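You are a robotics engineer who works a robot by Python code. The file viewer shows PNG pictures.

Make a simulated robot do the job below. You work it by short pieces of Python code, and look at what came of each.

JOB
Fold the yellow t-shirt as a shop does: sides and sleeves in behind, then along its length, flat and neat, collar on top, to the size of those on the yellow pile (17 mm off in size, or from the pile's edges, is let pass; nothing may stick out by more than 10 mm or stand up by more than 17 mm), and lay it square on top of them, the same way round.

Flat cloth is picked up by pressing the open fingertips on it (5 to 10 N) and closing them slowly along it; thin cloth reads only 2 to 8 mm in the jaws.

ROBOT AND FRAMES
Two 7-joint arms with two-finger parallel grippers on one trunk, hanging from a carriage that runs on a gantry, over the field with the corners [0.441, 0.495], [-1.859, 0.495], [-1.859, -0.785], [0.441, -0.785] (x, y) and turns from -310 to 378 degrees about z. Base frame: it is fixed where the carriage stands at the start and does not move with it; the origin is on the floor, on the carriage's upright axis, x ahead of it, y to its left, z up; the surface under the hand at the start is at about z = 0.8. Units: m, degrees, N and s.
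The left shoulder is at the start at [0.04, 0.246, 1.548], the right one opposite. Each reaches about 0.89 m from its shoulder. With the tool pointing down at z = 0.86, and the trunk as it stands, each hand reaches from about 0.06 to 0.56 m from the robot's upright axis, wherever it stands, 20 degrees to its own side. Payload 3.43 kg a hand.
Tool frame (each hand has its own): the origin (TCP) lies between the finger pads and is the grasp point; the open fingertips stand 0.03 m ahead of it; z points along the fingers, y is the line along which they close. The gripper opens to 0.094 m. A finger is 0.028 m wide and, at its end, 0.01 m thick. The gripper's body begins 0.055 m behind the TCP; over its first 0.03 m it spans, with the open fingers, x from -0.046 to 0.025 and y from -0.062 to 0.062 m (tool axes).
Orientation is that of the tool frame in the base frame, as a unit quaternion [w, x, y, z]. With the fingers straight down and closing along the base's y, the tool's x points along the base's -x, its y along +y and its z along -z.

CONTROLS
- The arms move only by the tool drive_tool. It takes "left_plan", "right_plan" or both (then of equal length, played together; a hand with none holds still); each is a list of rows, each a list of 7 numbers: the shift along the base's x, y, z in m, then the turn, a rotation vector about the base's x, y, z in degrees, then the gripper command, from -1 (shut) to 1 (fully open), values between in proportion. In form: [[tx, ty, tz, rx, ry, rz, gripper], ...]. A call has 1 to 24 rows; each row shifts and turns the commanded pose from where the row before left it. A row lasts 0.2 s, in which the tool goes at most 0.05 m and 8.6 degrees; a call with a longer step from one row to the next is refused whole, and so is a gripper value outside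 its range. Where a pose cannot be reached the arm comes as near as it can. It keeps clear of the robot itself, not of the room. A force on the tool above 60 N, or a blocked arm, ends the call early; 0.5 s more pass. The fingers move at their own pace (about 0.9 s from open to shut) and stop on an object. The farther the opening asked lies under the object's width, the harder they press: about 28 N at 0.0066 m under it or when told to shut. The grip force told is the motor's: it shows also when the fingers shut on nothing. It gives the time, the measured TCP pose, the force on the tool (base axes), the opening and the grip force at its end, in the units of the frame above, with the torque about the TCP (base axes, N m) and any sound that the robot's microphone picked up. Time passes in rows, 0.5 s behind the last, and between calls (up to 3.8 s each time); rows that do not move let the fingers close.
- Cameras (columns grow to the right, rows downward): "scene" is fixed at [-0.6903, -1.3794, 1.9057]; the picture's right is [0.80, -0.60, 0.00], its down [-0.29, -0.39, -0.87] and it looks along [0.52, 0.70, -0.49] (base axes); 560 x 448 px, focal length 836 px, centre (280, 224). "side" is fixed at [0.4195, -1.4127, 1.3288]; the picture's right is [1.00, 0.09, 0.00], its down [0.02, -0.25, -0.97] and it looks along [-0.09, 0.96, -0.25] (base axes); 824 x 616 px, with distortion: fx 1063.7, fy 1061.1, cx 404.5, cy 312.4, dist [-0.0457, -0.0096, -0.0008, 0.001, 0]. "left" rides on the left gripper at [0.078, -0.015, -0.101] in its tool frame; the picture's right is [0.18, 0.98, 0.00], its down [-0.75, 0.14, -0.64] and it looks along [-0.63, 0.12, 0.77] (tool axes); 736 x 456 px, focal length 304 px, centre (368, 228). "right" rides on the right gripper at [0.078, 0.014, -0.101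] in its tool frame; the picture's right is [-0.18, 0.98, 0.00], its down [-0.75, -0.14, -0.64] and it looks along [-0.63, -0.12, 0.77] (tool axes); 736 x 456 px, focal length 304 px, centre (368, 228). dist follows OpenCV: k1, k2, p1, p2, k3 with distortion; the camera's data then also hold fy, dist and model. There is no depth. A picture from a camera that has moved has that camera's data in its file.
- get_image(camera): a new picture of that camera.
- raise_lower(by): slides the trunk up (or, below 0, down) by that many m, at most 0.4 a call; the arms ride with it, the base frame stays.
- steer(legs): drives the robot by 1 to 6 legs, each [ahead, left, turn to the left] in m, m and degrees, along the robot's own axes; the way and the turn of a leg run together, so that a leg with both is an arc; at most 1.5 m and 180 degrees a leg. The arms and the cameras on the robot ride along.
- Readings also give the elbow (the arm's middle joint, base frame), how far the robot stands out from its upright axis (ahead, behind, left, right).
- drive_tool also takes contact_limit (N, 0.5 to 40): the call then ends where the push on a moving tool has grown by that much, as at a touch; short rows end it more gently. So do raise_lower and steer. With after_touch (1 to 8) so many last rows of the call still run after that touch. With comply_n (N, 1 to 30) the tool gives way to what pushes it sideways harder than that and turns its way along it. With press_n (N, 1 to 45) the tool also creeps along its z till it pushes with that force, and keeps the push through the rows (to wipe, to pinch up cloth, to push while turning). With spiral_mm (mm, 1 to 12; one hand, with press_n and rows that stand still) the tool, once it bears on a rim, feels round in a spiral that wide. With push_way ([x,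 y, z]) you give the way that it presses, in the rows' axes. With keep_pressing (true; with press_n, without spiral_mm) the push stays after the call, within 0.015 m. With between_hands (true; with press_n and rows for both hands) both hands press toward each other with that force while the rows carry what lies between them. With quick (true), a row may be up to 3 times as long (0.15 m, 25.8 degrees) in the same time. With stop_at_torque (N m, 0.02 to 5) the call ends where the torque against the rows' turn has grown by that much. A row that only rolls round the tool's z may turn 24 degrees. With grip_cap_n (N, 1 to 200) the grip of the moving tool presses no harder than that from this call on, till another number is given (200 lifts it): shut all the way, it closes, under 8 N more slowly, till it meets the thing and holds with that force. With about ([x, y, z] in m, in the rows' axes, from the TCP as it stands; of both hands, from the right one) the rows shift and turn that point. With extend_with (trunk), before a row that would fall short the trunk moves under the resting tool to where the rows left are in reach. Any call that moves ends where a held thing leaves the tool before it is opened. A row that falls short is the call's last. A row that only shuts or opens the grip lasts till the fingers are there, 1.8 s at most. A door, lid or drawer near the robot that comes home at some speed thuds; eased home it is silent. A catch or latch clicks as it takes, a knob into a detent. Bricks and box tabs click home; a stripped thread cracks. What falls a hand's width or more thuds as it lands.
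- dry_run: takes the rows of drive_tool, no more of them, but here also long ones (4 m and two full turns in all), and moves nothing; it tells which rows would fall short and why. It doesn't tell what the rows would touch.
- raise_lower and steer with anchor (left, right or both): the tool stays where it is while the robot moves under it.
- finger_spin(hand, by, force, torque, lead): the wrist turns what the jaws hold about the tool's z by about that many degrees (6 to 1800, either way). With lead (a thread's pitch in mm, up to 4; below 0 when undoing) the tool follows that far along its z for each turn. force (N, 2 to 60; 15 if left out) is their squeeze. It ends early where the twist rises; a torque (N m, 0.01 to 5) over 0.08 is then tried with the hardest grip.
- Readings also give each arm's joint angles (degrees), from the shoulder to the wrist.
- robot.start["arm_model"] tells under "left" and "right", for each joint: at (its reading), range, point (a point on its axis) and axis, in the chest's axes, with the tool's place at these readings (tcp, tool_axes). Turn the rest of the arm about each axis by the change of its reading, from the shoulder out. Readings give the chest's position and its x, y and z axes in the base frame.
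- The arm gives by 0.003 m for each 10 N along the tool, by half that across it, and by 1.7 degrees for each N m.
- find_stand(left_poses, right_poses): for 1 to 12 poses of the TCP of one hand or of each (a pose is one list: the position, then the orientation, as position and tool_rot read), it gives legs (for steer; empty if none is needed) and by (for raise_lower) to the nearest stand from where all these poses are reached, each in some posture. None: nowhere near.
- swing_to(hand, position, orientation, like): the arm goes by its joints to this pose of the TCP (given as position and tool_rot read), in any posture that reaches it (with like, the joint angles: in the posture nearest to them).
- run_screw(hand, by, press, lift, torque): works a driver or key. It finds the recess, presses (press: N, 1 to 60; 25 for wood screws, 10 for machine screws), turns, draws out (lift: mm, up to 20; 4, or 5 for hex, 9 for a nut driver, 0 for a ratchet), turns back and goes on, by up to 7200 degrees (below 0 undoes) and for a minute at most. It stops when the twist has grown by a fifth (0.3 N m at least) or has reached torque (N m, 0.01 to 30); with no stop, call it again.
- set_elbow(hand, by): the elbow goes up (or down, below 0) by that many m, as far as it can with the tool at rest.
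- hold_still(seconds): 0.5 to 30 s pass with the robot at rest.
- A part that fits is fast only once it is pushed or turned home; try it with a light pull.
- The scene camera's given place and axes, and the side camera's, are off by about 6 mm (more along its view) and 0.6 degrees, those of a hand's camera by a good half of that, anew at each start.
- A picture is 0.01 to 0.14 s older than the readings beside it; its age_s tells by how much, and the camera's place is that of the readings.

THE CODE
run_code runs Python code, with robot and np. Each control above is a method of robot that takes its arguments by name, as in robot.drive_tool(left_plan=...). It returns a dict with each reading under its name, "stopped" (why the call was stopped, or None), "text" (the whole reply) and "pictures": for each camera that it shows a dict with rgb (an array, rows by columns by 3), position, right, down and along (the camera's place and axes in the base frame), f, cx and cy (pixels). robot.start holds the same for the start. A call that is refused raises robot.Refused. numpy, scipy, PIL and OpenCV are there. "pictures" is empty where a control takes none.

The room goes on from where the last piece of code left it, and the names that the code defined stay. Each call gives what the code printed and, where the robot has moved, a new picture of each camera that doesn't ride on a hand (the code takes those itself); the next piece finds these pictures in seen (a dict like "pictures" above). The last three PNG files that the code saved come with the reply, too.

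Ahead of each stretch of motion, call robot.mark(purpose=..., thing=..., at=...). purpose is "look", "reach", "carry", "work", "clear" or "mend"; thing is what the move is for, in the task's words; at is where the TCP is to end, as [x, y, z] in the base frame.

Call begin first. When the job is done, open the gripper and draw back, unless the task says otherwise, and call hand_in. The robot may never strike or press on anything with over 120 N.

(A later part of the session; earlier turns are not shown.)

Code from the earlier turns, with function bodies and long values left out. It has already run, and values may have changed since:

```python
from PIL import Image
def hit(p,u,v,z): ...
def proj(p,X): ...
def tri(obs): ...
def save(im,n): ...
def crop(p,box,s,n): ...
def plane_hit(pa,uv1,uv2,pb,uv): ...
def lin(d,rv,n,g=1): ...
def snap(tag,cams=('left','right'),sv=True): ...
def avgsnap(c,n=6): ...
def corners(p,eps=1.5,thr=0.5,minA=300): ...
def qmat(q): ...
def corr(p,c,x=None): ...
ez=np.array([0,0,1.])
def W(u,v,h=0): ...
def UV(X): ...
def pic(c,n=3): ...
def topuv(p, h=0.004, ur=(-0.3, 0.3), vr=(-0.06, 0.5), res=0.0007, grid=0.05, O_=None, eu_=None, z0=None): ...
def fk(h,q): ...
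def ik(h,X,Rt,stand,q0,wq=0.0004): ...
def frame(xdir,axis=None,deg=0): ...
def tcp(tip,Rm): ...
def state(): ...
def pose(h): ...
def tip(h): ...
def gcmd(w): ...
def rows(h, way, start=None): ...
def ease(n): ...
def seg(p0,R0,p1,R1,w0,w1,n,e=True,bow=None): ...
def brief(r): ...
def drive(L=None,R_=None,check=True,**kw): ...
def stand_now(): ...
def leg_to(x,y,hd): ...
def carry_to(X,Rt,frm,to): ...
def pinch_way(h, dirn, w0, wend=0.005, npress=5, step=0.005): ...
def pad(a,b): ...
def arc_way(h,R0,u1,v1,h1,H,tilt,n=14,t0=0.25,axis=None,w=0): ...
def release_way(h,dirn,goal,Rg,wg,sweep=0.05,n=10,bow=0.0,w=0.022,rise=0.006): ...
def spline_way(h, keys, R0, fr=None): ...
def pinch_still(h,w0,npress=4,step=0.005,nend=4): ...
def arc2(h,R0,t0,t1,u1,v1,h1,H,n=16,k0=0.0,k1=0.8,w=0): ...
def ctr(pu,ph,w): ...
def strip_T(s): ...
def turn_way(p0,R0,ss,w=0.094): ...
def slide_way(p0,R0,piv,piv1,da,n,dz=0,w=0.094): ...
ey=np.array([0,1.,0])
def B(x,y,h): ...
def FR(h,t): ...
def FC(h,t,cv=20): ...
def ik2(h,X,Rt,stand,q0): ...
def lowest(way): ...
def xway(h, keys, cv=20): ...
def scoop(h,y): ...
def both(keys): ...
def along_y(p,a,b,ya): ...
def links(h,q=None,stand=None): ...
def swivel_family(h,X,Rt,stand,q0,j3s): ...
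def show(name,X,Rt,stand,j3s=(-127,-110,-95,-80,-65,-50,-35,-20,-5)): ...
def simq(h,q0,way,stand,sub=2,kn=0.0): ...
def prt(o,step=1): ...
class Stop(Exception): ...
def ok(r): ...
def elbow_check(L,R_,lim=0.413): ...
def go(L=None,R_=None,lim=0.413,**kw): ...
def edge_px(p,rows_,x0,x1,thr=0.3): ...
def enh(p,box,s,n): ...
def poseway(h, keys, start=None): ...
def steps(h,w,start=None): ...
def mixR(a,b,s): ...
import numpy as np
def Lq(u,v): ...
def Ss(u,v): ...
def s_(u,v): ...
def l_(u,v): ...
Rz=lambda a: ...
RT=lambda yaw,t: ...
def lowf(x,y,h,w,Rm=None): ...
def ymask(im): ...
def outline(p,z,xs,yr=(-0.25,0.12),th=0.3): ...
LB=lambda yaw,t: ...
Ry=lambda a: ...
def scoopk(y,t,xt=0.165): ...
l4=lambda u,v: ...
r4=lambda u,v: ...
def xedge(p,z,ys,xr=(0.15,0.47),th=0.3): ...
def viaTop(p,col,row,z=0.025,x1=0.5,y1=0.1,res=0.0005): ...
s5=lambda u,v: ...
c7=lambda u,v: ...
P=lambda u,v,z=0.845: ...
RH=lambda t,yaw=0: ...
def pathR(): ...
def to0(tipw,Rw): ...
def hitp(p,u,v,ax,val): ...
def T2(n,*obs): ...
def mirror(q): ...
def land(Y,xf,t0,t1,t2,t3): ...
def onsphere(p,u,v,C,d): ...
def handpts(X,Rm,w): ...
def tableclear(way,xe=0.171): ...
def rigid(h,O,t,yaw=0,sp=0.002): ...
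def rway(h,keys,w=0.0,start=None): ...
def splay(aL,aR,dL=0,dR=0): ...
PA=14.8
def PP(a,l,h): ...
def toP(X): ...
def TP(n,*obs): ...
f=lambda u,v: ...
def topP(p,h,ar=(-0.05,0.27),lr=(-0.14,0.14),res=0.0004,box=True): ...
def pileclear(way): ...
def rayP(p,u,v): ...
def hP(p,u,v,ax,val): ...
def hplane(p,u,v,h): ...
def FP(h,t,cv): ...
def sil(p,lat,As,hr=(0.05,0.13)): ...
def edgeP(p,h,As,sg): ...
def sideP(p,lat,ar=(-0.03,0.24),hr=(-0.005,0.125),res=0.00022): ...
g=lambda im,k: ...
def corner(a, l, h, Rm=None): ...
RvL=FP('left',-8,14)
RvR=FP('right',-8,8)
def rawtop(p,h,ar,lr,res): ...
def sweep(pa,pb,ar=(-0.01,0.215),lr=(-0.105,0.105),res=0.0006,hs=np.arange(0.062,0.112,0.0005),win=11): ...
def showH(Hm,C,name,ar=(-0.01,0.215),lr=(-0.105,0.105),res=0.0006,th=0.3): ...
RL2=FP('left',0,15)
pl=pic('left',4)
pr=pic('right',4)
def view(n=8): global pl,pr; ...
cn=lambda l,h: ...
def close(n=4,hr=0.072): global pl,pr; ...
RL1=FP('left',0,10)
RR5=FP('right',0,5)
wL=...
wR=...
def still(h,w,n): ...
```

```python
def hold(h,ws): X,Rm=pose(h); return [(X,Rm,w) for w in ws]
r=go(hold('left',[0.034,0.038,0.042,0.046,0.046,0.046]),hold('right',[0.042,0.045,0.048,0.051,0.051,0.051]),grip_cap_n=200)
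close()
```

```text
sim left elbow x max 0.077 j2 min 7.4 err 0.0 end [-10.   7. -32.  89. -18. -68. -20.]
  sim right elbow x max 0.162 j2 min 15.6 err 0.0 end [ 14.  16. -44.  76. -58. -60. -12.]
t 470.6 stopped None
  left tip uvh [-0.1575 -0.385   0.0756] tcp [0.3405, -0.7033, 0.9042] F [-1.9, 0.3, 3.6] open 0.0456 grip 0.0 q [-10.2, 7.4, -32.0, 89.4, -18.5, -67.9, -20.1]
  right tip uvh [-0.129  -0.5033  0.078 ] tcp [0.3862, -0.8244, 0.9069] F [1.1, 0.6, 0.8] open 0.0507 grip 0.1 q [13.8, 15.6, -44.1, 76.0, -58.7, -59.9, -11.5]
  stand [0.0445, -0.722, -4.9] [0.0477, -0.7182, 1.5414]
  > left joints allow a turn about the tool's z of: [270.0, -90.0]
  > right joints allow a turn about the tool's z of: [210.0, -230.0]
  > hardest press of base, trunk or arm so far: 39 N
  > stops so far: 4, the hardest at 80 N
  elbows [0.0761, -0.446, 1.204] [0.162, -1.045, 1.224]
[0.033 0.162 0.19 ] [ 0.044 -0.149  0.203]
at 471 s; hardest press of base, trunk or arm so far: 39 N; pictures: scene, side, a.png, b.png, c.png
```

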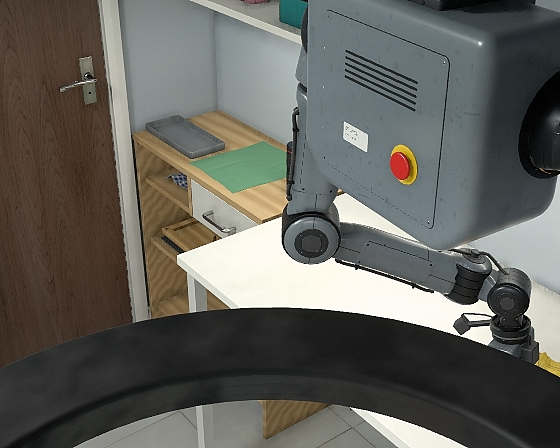

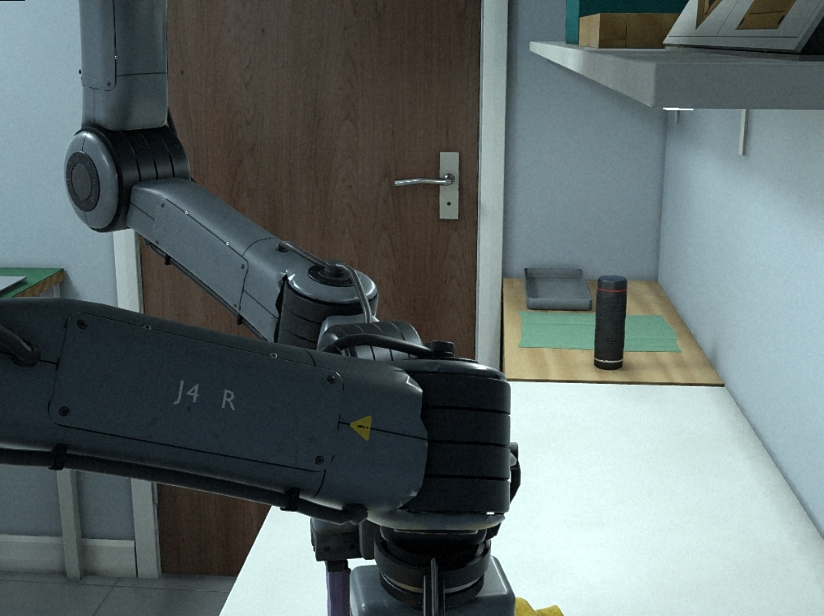

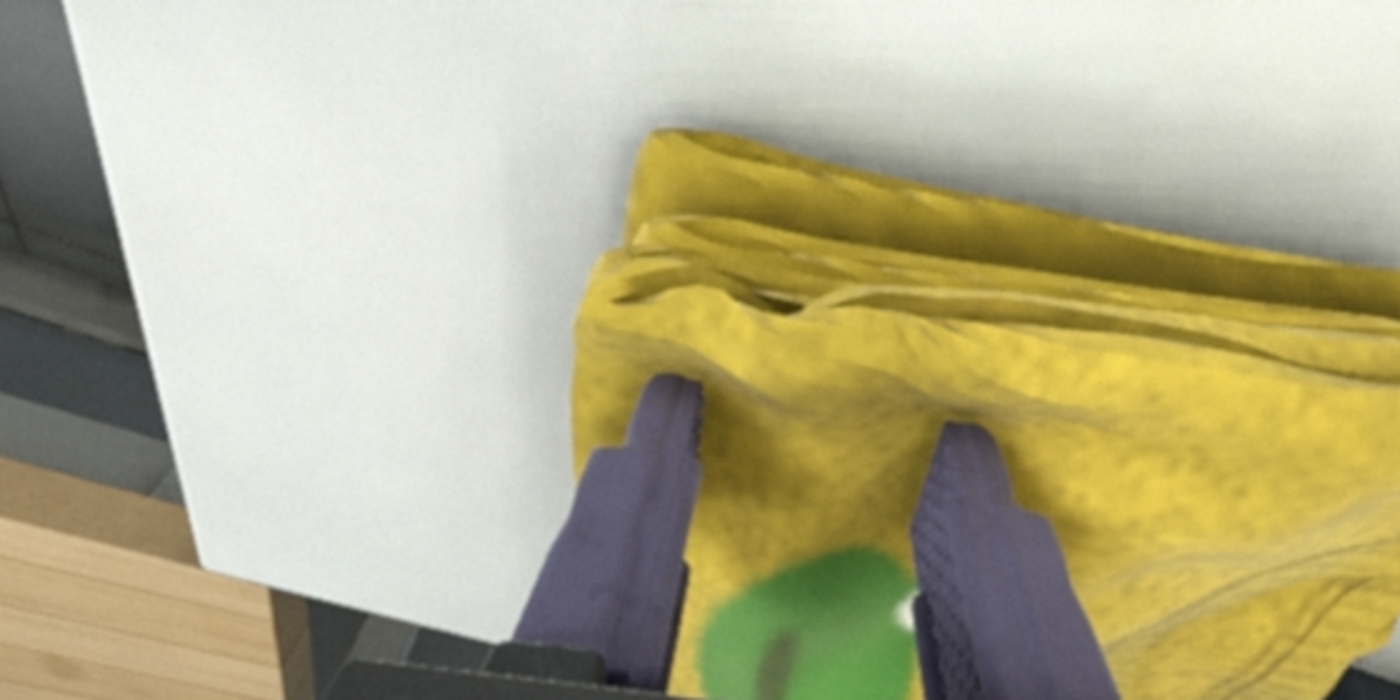

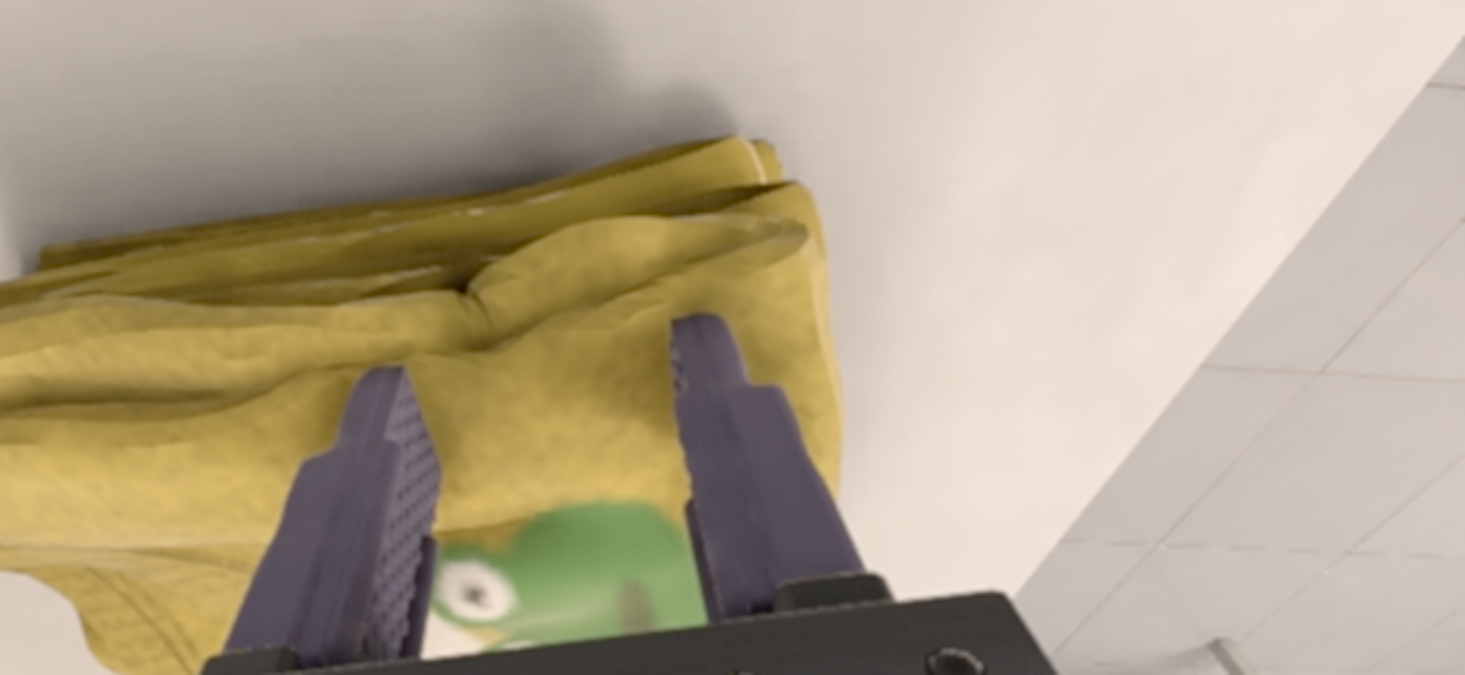

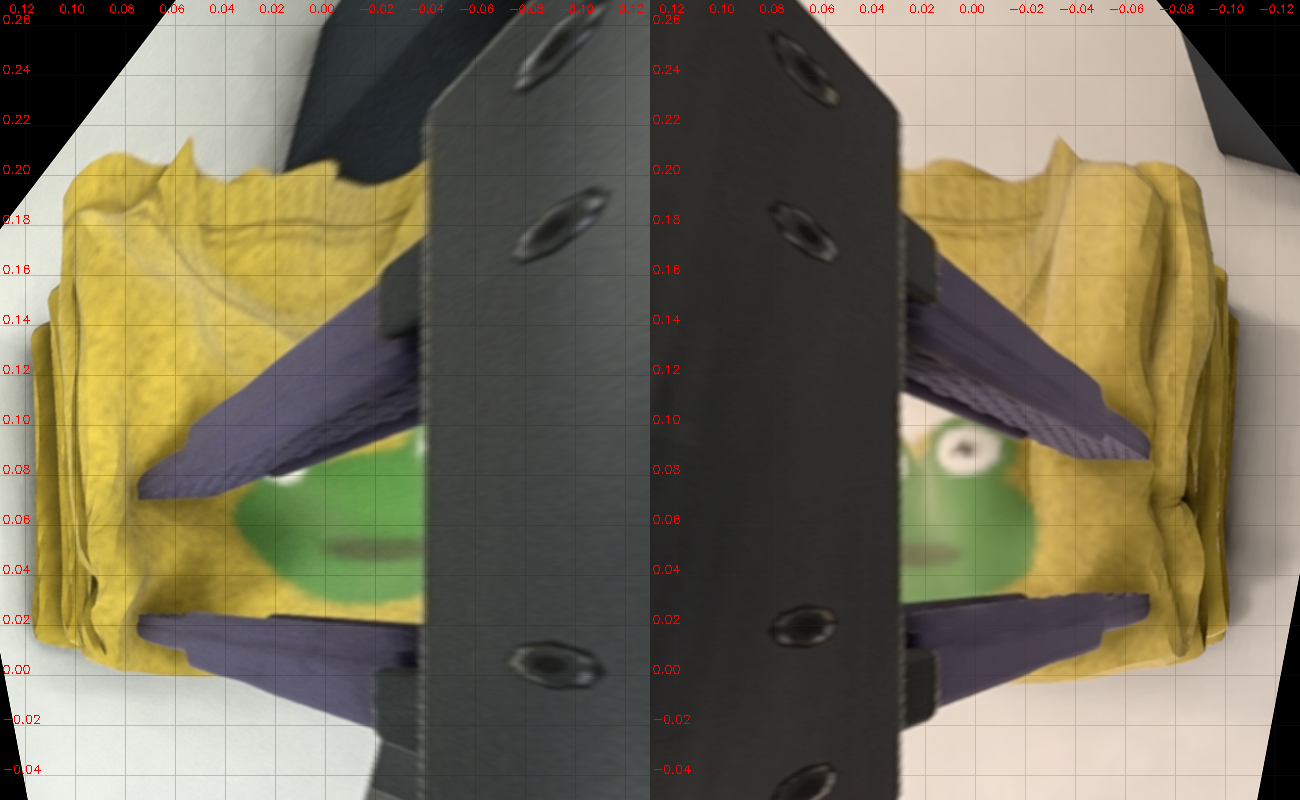

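```python
RL2=FP('left',0,14)
wL=poseway('left',[0.046,(2,PP(0.047,0.062,0.092),RL1,0.046),(4,PP(0.065,0.058,0.112),RL1,0.046),(7,PP(0.112,0.050,0.110),RL2,0.046),(10,PP(0.117,0.050,0.089),RL2,0.046),(12,PP(0.117,0.051,0.080),RL2,0.046)])
wR=poseway('right',[0.051,(2,PP(0.061,-0.059,0.093),RR5,0.051),(4,PP(0.085,-0.057,0.114),RR5,0.051),(7,PP(0.136,-0.054,0.112),RR5,0.051),(10,PP(0.141,-0.057,0.089),RR5,0.051),(12,PP(0.141,-0.058,0.079),RR5,0.051)])
robot.mark(purpose="work",thing="folded yellow t-shirt, to press it flat and centre it",at=[float(v) for v in wR[-1][0].round(3)])
r=go(wL,wR)
def turn(h,w,angs,piv,sh=0):
    X,Rm=pose(h); A=angs[-1]
    return [(piv+Rz(a)@(X-piv)+Rz(PA)@ey*sh*a/A,Rz(a)@Rm,w) for a in angs]
piv=PP(0.01,0,0); angs=[0,0,0,0,0]+list(np.linspace(0,-2.8,9)[1:])+[-2.8]
r=go(turn('left',0.046,angs,piv,-0.001),turn('right',0.051,angs,piv,-0.001),press_n=7)
print(toP(tip('left')),toP(tip('right')))
close()
```

```text
sim left elbow x max 0.106 j2 min 0.2 err 0.0 end [ -5.   2. -20.  83. -26. -66. -26.]
  sim right elbow x max 0.229 j2 min 7.2 err 0.0 end [ 25.   7. -45.  58. -56. -57. -18.]
t 473.7 stopped None
  left tip uvh [-0.0867 -0.3869  0.0791] tcp [0.4103, -0.6939, 0.9072] F [-0.4, -1.2, 1.2] open 0.0459 grip 0.0 q [-5.0, 1.9, -20.1, 82.4, -26.7, -65.5, -24.9]
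  right tip uvh [-0.0491 -0.4917  0.0773] tcp [0.4639, -0.8024, 0.9062] F [1.1, 1.0, 0.6] open 0.0507 grip 0.0 q [25.3, 7.2, -45.0, 57.4, -55.4, -56.3, -17.7]
  stand [0.0445, -0.722, -4.9] [0.0477, -0.7182, 1.5414]
  > left joints allow a turn about the tool's z of: [260.0, -60.0]
  > right joints allow a turn about the tool's z of: [170.0, -230.0]
  > hardest press of base, trunk or arm so far: 39 N
  > stops so far: 4, the hardest at 80 N
  elbows [0.107, -0.476, 1.201] [0.23, -1.001, 1.245]
  sim left elbow x max 0.116 j2 min 1.5 err 0.0 end [ -4.   2. -20.  81. -28. -66. -26.]
  sim right elbow x max 0.23 j2 min 7.2 err 0.0 end [ 24.   8. -44.  59. -55. -57. -16.]
t 477.3 stopped None
  left tip uvh [-0.084  -0.3929  0.0758] tcp [0.4141, -0.6995, 0.904] F [-1.6, 4.0, 5.6] open 0.0462 grip 0.5 q [-3.4, 1.6, -20.9, 80.2, -27.3, -65.5, -25.9]
  right tip uvh [-0.0504 -0.4965  0.074 ] tcp [0.4631, -0.8075, 0.9029] F [0.8, 2.4, 8.4] open 0.0507 grip 0.1 q [24.4, 8.0, -44.4, 58.1, -54.4, -55.8, -16.6]
  stand [0.0445, -0.722, -4.9] [0.0479, -0.7178, 1.5414]
  > left joints allow a turn about the tool's z of: [260.0, -60.0]
  > right joints allow a turn about the tool's z of: [170.0, -230.0]
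  > hardest press of base, trunk or arm so far: 39 N
  > stops so far: 4, the hardest at 80 N
  elbows [0.117, -0.479, 1.201] [0.225, -1.0061, 1.242]
[0.119  0.0447 0.0758] [ 0.1393 -0.0623  0.074 ]
[0.109 0.152 0.183] [ 0.118 -0.153  0.198]
at 478 s; hardest press of base, trunk or arm so far: 39 N; pictures: scene, side, a.png, b.png, c.png
```

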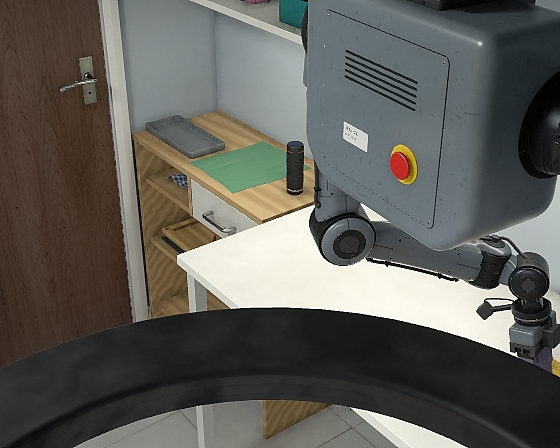

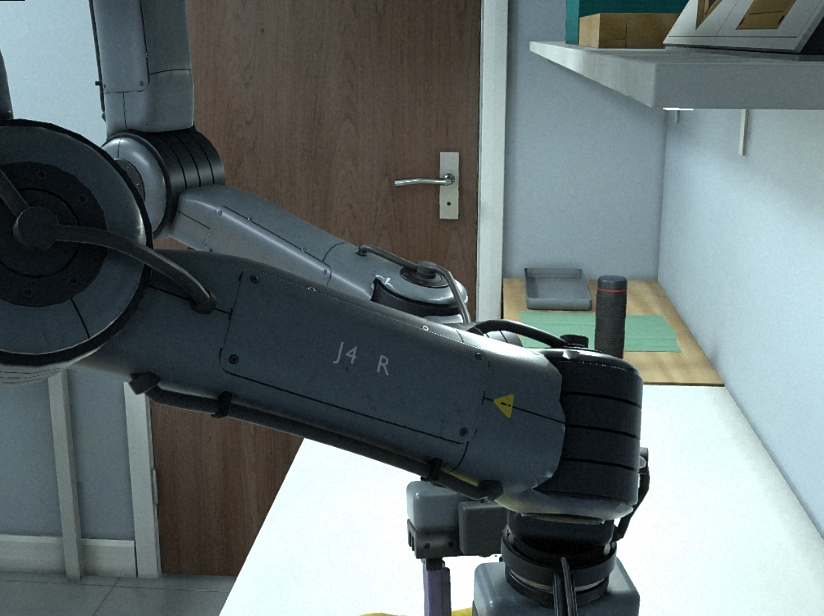

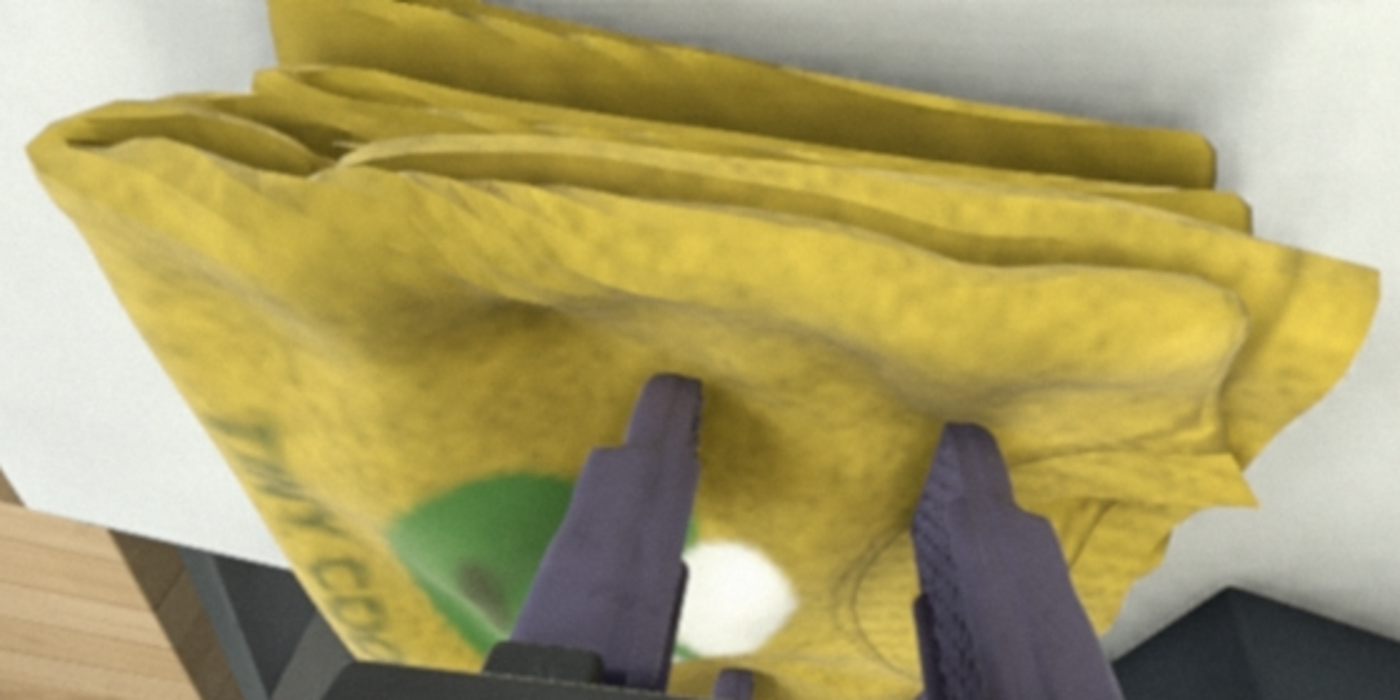

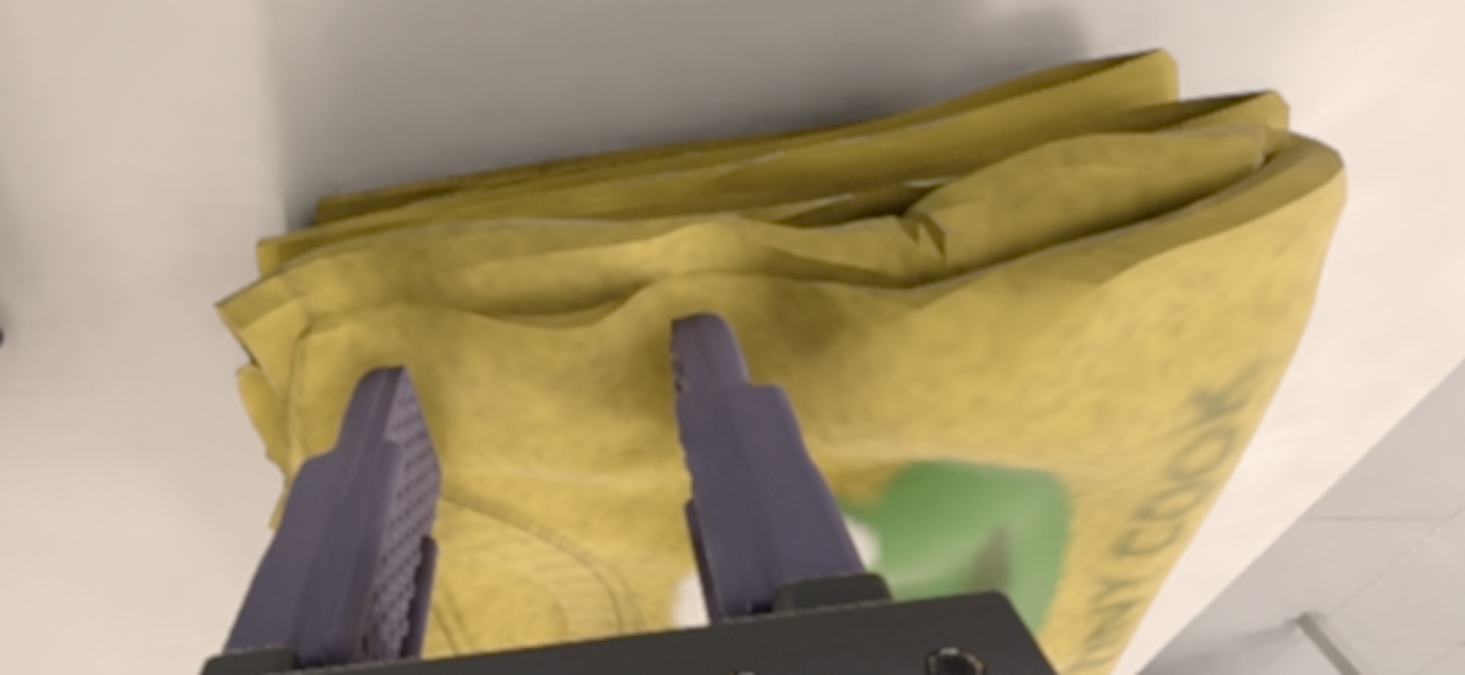

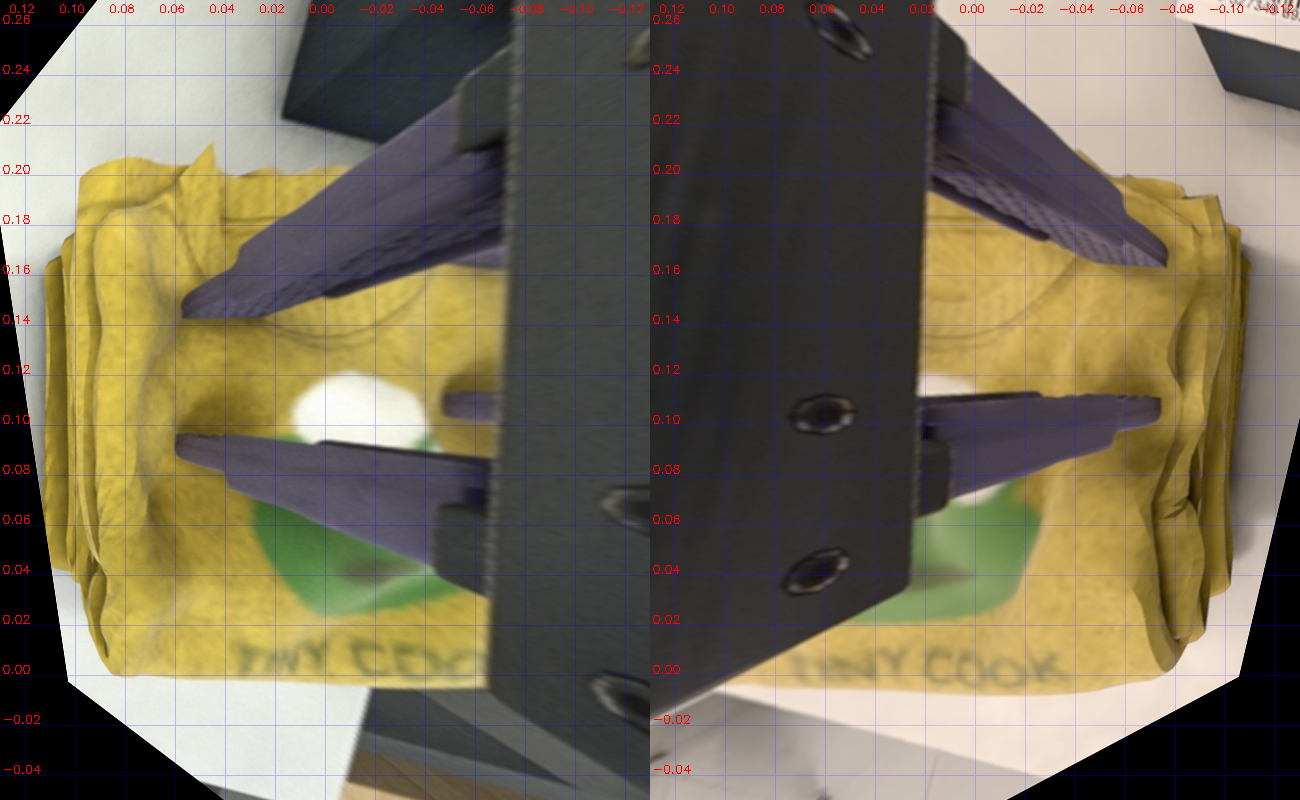

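```python
tl,tr=tip('left'),tip('right'); Rl_,Rr_=pose('left')[1],pose('right')[1]
wL=poseway('left',[0.046,(2,tl+ez*0.014,Rl_,0.046),(4,tl+ez*0.045,Rl_,0.055),(8,PP(0.11,0.066,0.17),RvL,0.094)])
wR=poseway('right',[0.051,(2,tr+ez*0.014,Rr_,0.051),(4,tr+ez*0.045,Rr_,0.058),(8,PP(0.11,-0.072,0.17),RvR,0.094)])
robot.mark(purpose="clear",thing="folded yellow t-shirt",at=[float(v) for v in wR[-1][0].round(3)])
r=go(wL,wR)
V10=view(10)
```

```text
sim left elbow x max 0.115 j2 min -0.9 err 0.0 end [-12.   8. -25. 105. -25. -74. -20.]
  sim right elbow x max 0.224 j2 min 8.1 err 0.0 end [ 15.  16. -34.  89. -75. -62.  -2.]
t 480.8 stopped None
  left tip uvh [-0.0957 -0.3742  0.1689] tcp [0.3958, -0.6832, 0.9967] F [-0.6, 0.1, -0.4] open 0.0939 grip 0.1 q [-11.9, 8.2, -24.2, 105.1, -25.9, -73.6, -19.8]
  right tip uvh [-0.0795 -0.5123  0.1683] tcp [0.4327, -0.8291, 0.9967] F [1.0, -0.2, -0.1] open 0.0936 grip 0.1 q [14.7, 16.3, -34.3, 88.7, -74.2, -61.9, -1.8]
  stand [0.0446, -0.722, -4.9] [0.0478, -0.7181, 1.5413]
  > left joints allow a turn about the tool's z of: [270.0, -110.0]
  > right joints allow a turn about the tool's z of: [280.0, -230.0]
  > hardest press of base, trunk or arm so far: 39 N
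  > stops so far: 4, the hardest at 80 N
  elbows [0.07, -0.437, 1.206] [0.169, -1.054, 1.229]
[0.081 0.174 0.272] [ 0.075 -0.17   0.286]
at 481 s; hardest press of base, trunk or arm so far: 39 N; pictures: scene, side, a.png, b.png, c.png
```

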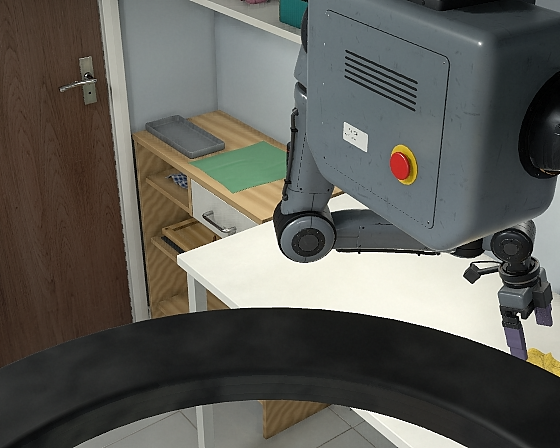

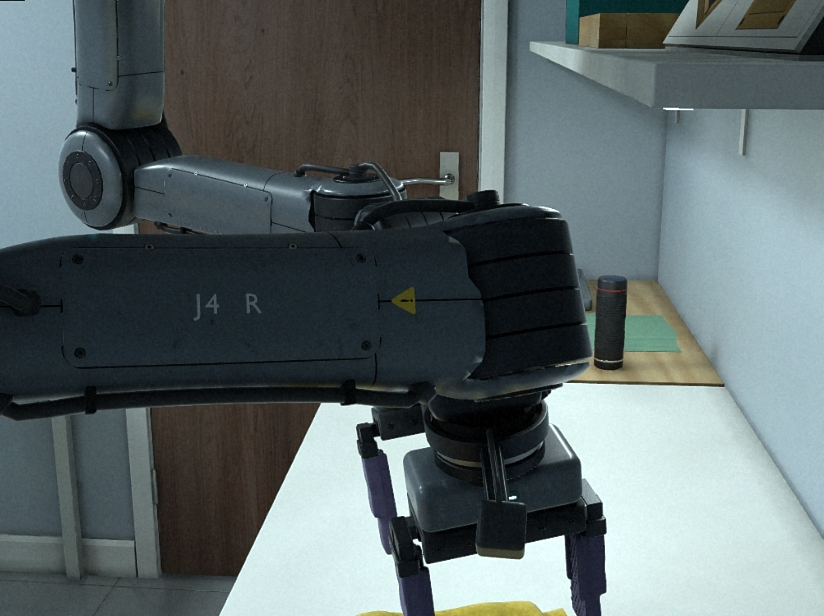

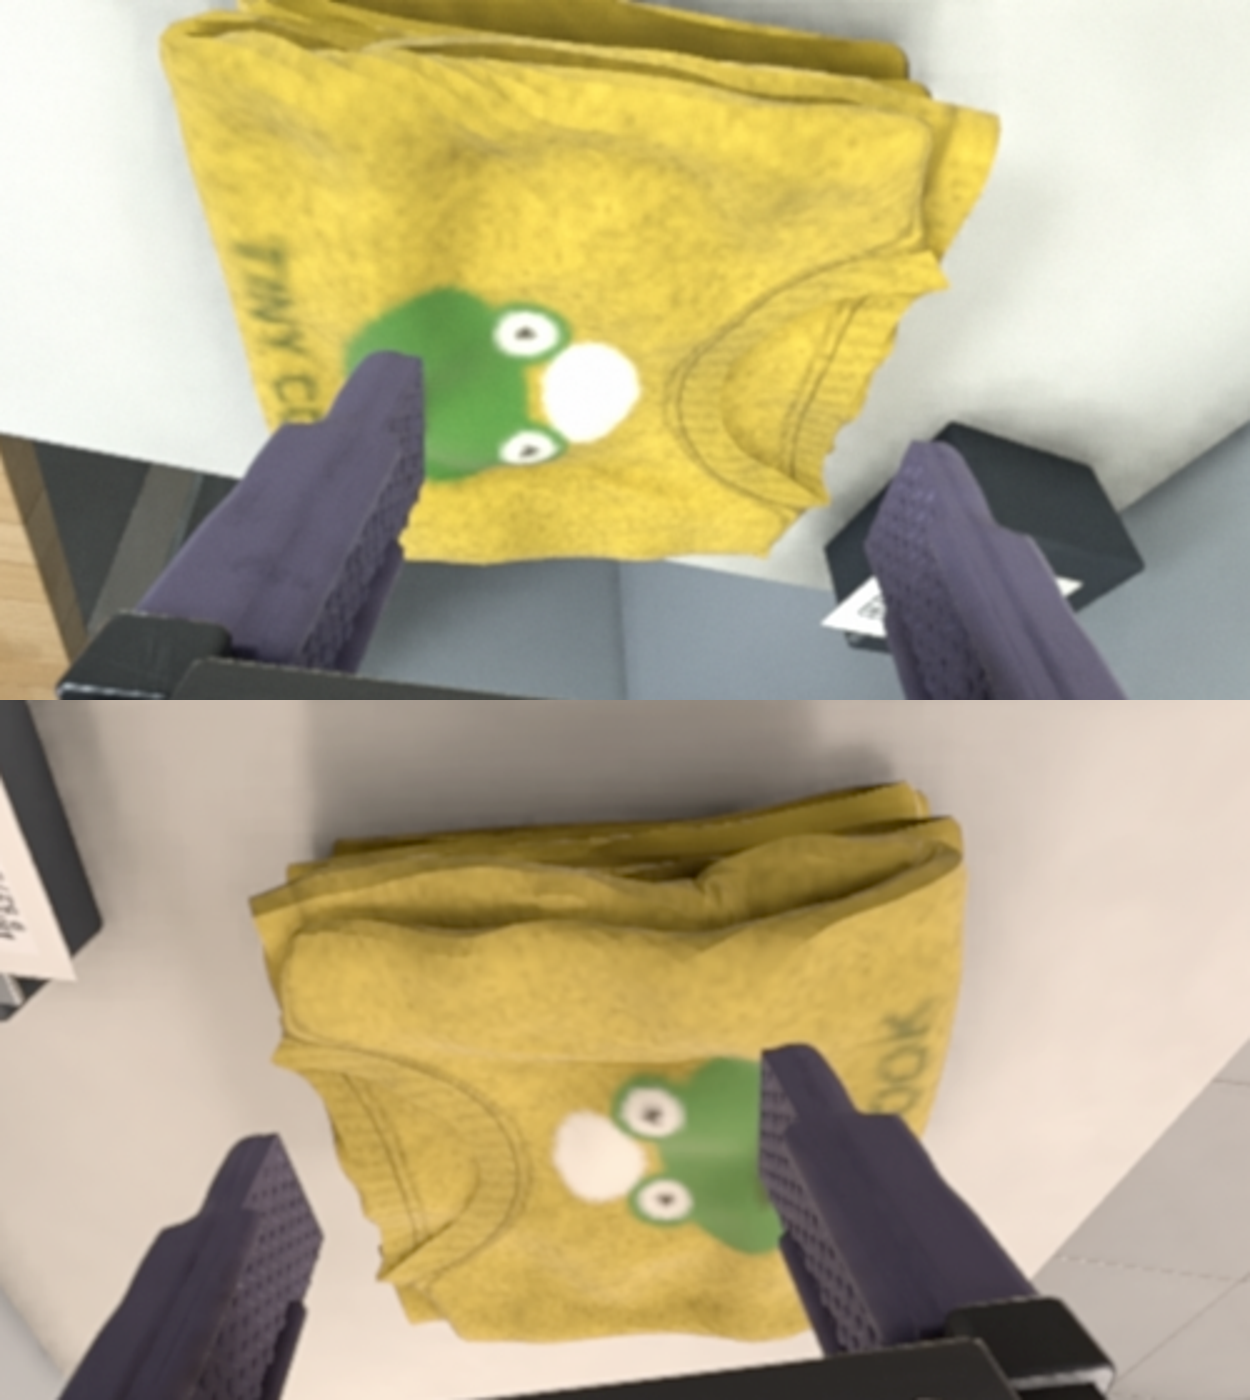

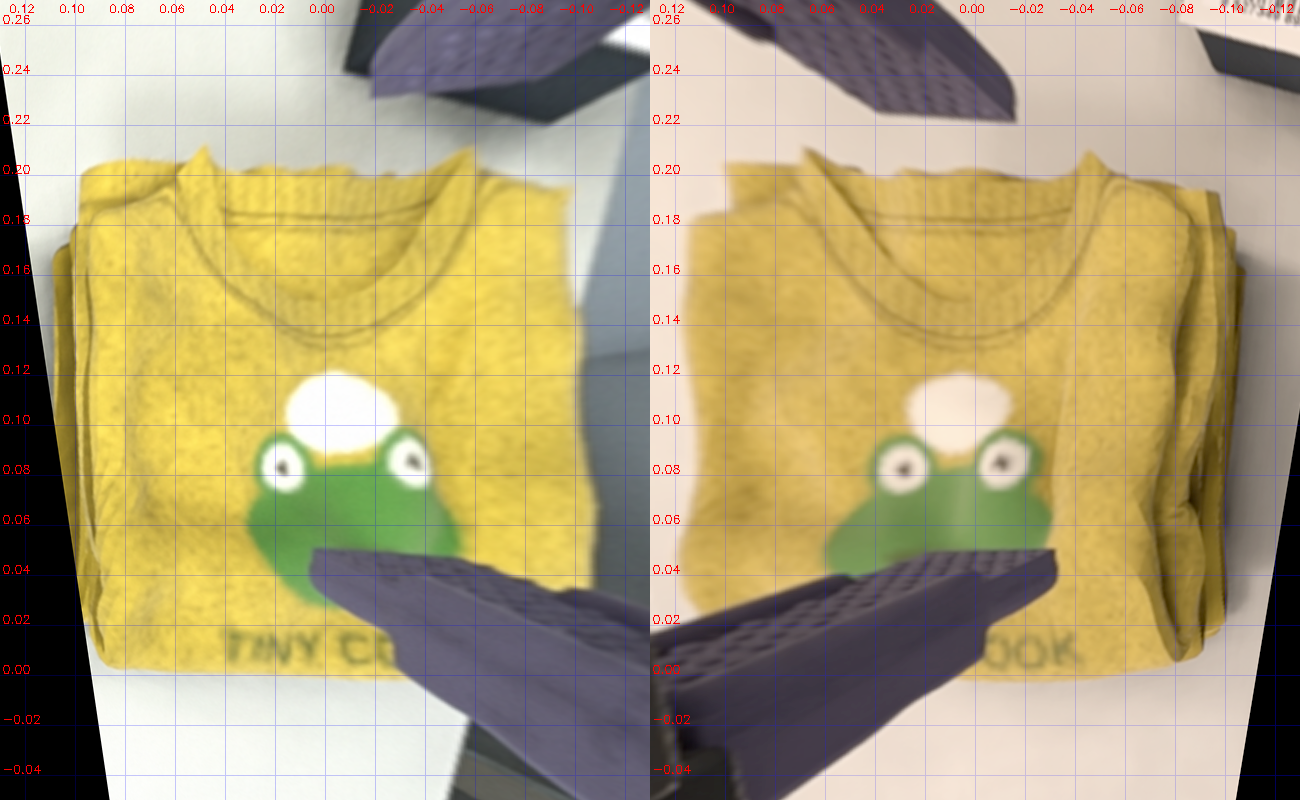

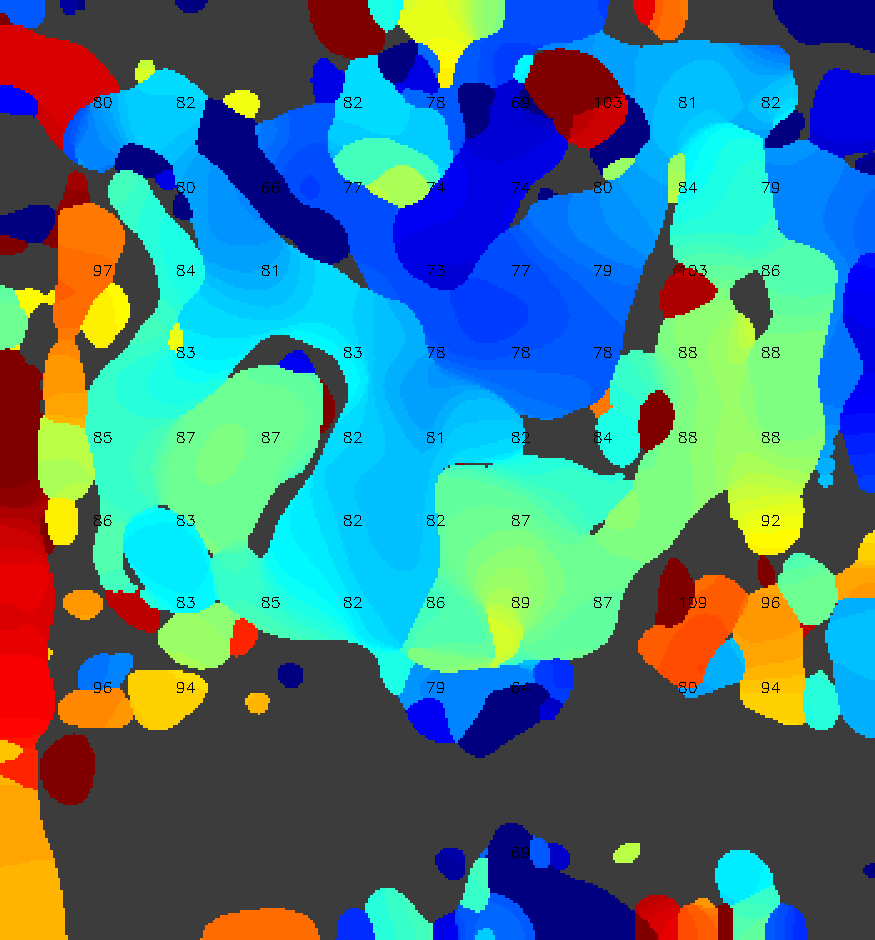

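```python
RL3=FP('left',0,11)
cn=lambda l,h: corner(0.147,l,h,RR5)
wL=poseway('left',[0.094,(1,PP(0.108,0.066,0.165),mixR(RvL,RL3,0.15),0.078),(7,PP(0.091,0.066,0.115),RL3,0.078),(10,PP(0.089,0.066,0.090),RL3,0.078),(13,PP(0.089,0.066,0.0775),RL3,0.078),(23,PP(0.089,0.066,0.0775),RL3,0.078)])
wR=poseway('right',[0.094,(1,PP(0.113,-0.076,0.165),mixR(RvR,RR5,0.15),0.034),(8,cn(-0.093,0.110),RR5,0.034),(12,cn(-0.091,0.091),RR5,0.034),(14,cn(-0.089,0.082),RR5,0.034),(17,cn(-0.082,0.072),RR5,0.034),(20,cn(-0.073,0.0685),RR5,0.034),(23,cn(-0.063,0.068),RR5,0.034)])
print(steps('left',wL),steps('right',wR),pileclear(wR))
robot.mark(purpose="work",thing="right side fold of the yellow t-shirt, to tuck it in",at=[float(v) for v in wR[-1][0].round(3)])
r=go(wL,wR)
close()
```

```text
(np.float64(0.0097), np.float64(1.44)) (np.float64(0.0129), np.float64(1.31)) [0.102 0.097 0.09  0.082 0.073 0.064 0.056 0.05  0.044 0.039 0.035 0.031 0.026 0.022 0.02  0.017 0.014 0.012 0.009 0.008 0.008 0.008 0.008]
  sim left elbow x max 0.092 j2 min 3.0 err 0.0 end [ -8.   5. -25.  86. -24. -68. -22.]
  sim right elbow x max 0.237 j2 min 7.5 err 0.0 end [ 27.   8. -45.  53. -53. -54. -21.]
t 485.8 stopped None
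  left tip uvh [-0.1163 -0.376   0.0775] tcp [0.38, -0.6884, 0.906] F [-1.2, -0.5, 1.2] open 0.078 grip 0.1 q [-7.5, 5.1, -24.9, 86.2, -24.9, -67.7, -21.5]
  right tip uvh [-0.0394 -0.5116  0.0679] tcp [0.4762, -0.8209, 0.8968] F [1.6, -2.5, 4.4] open 0.0339 grip 0.0 q [27.0, 7.6, -44.9, 53.1, -53.7, -53.3, -21.2]
  stand [0.0445, -0.722, -4.9] [0.0479, -0.7184, 1.5414]
  > left joints allow a turn about the tool's z of: [270.0, -80.0]
  > right joints allow a turn about the tool's z of: [160.0, -230.0]
  > hardest press of base, trunk or arm so far: 39 N
  > stops so far: 4, the hardest at 80 N
  elbows [0.093, -0.458, 1.202] [0.238, -1.004, 1.25]
[0.075 0.167 0.191] [ 0.132 -0.169  0.192]
at 487 s; hardest press of base, trunk or arm so far: 39 N; pictures: scene, side, a.png, b.png, c.png
```

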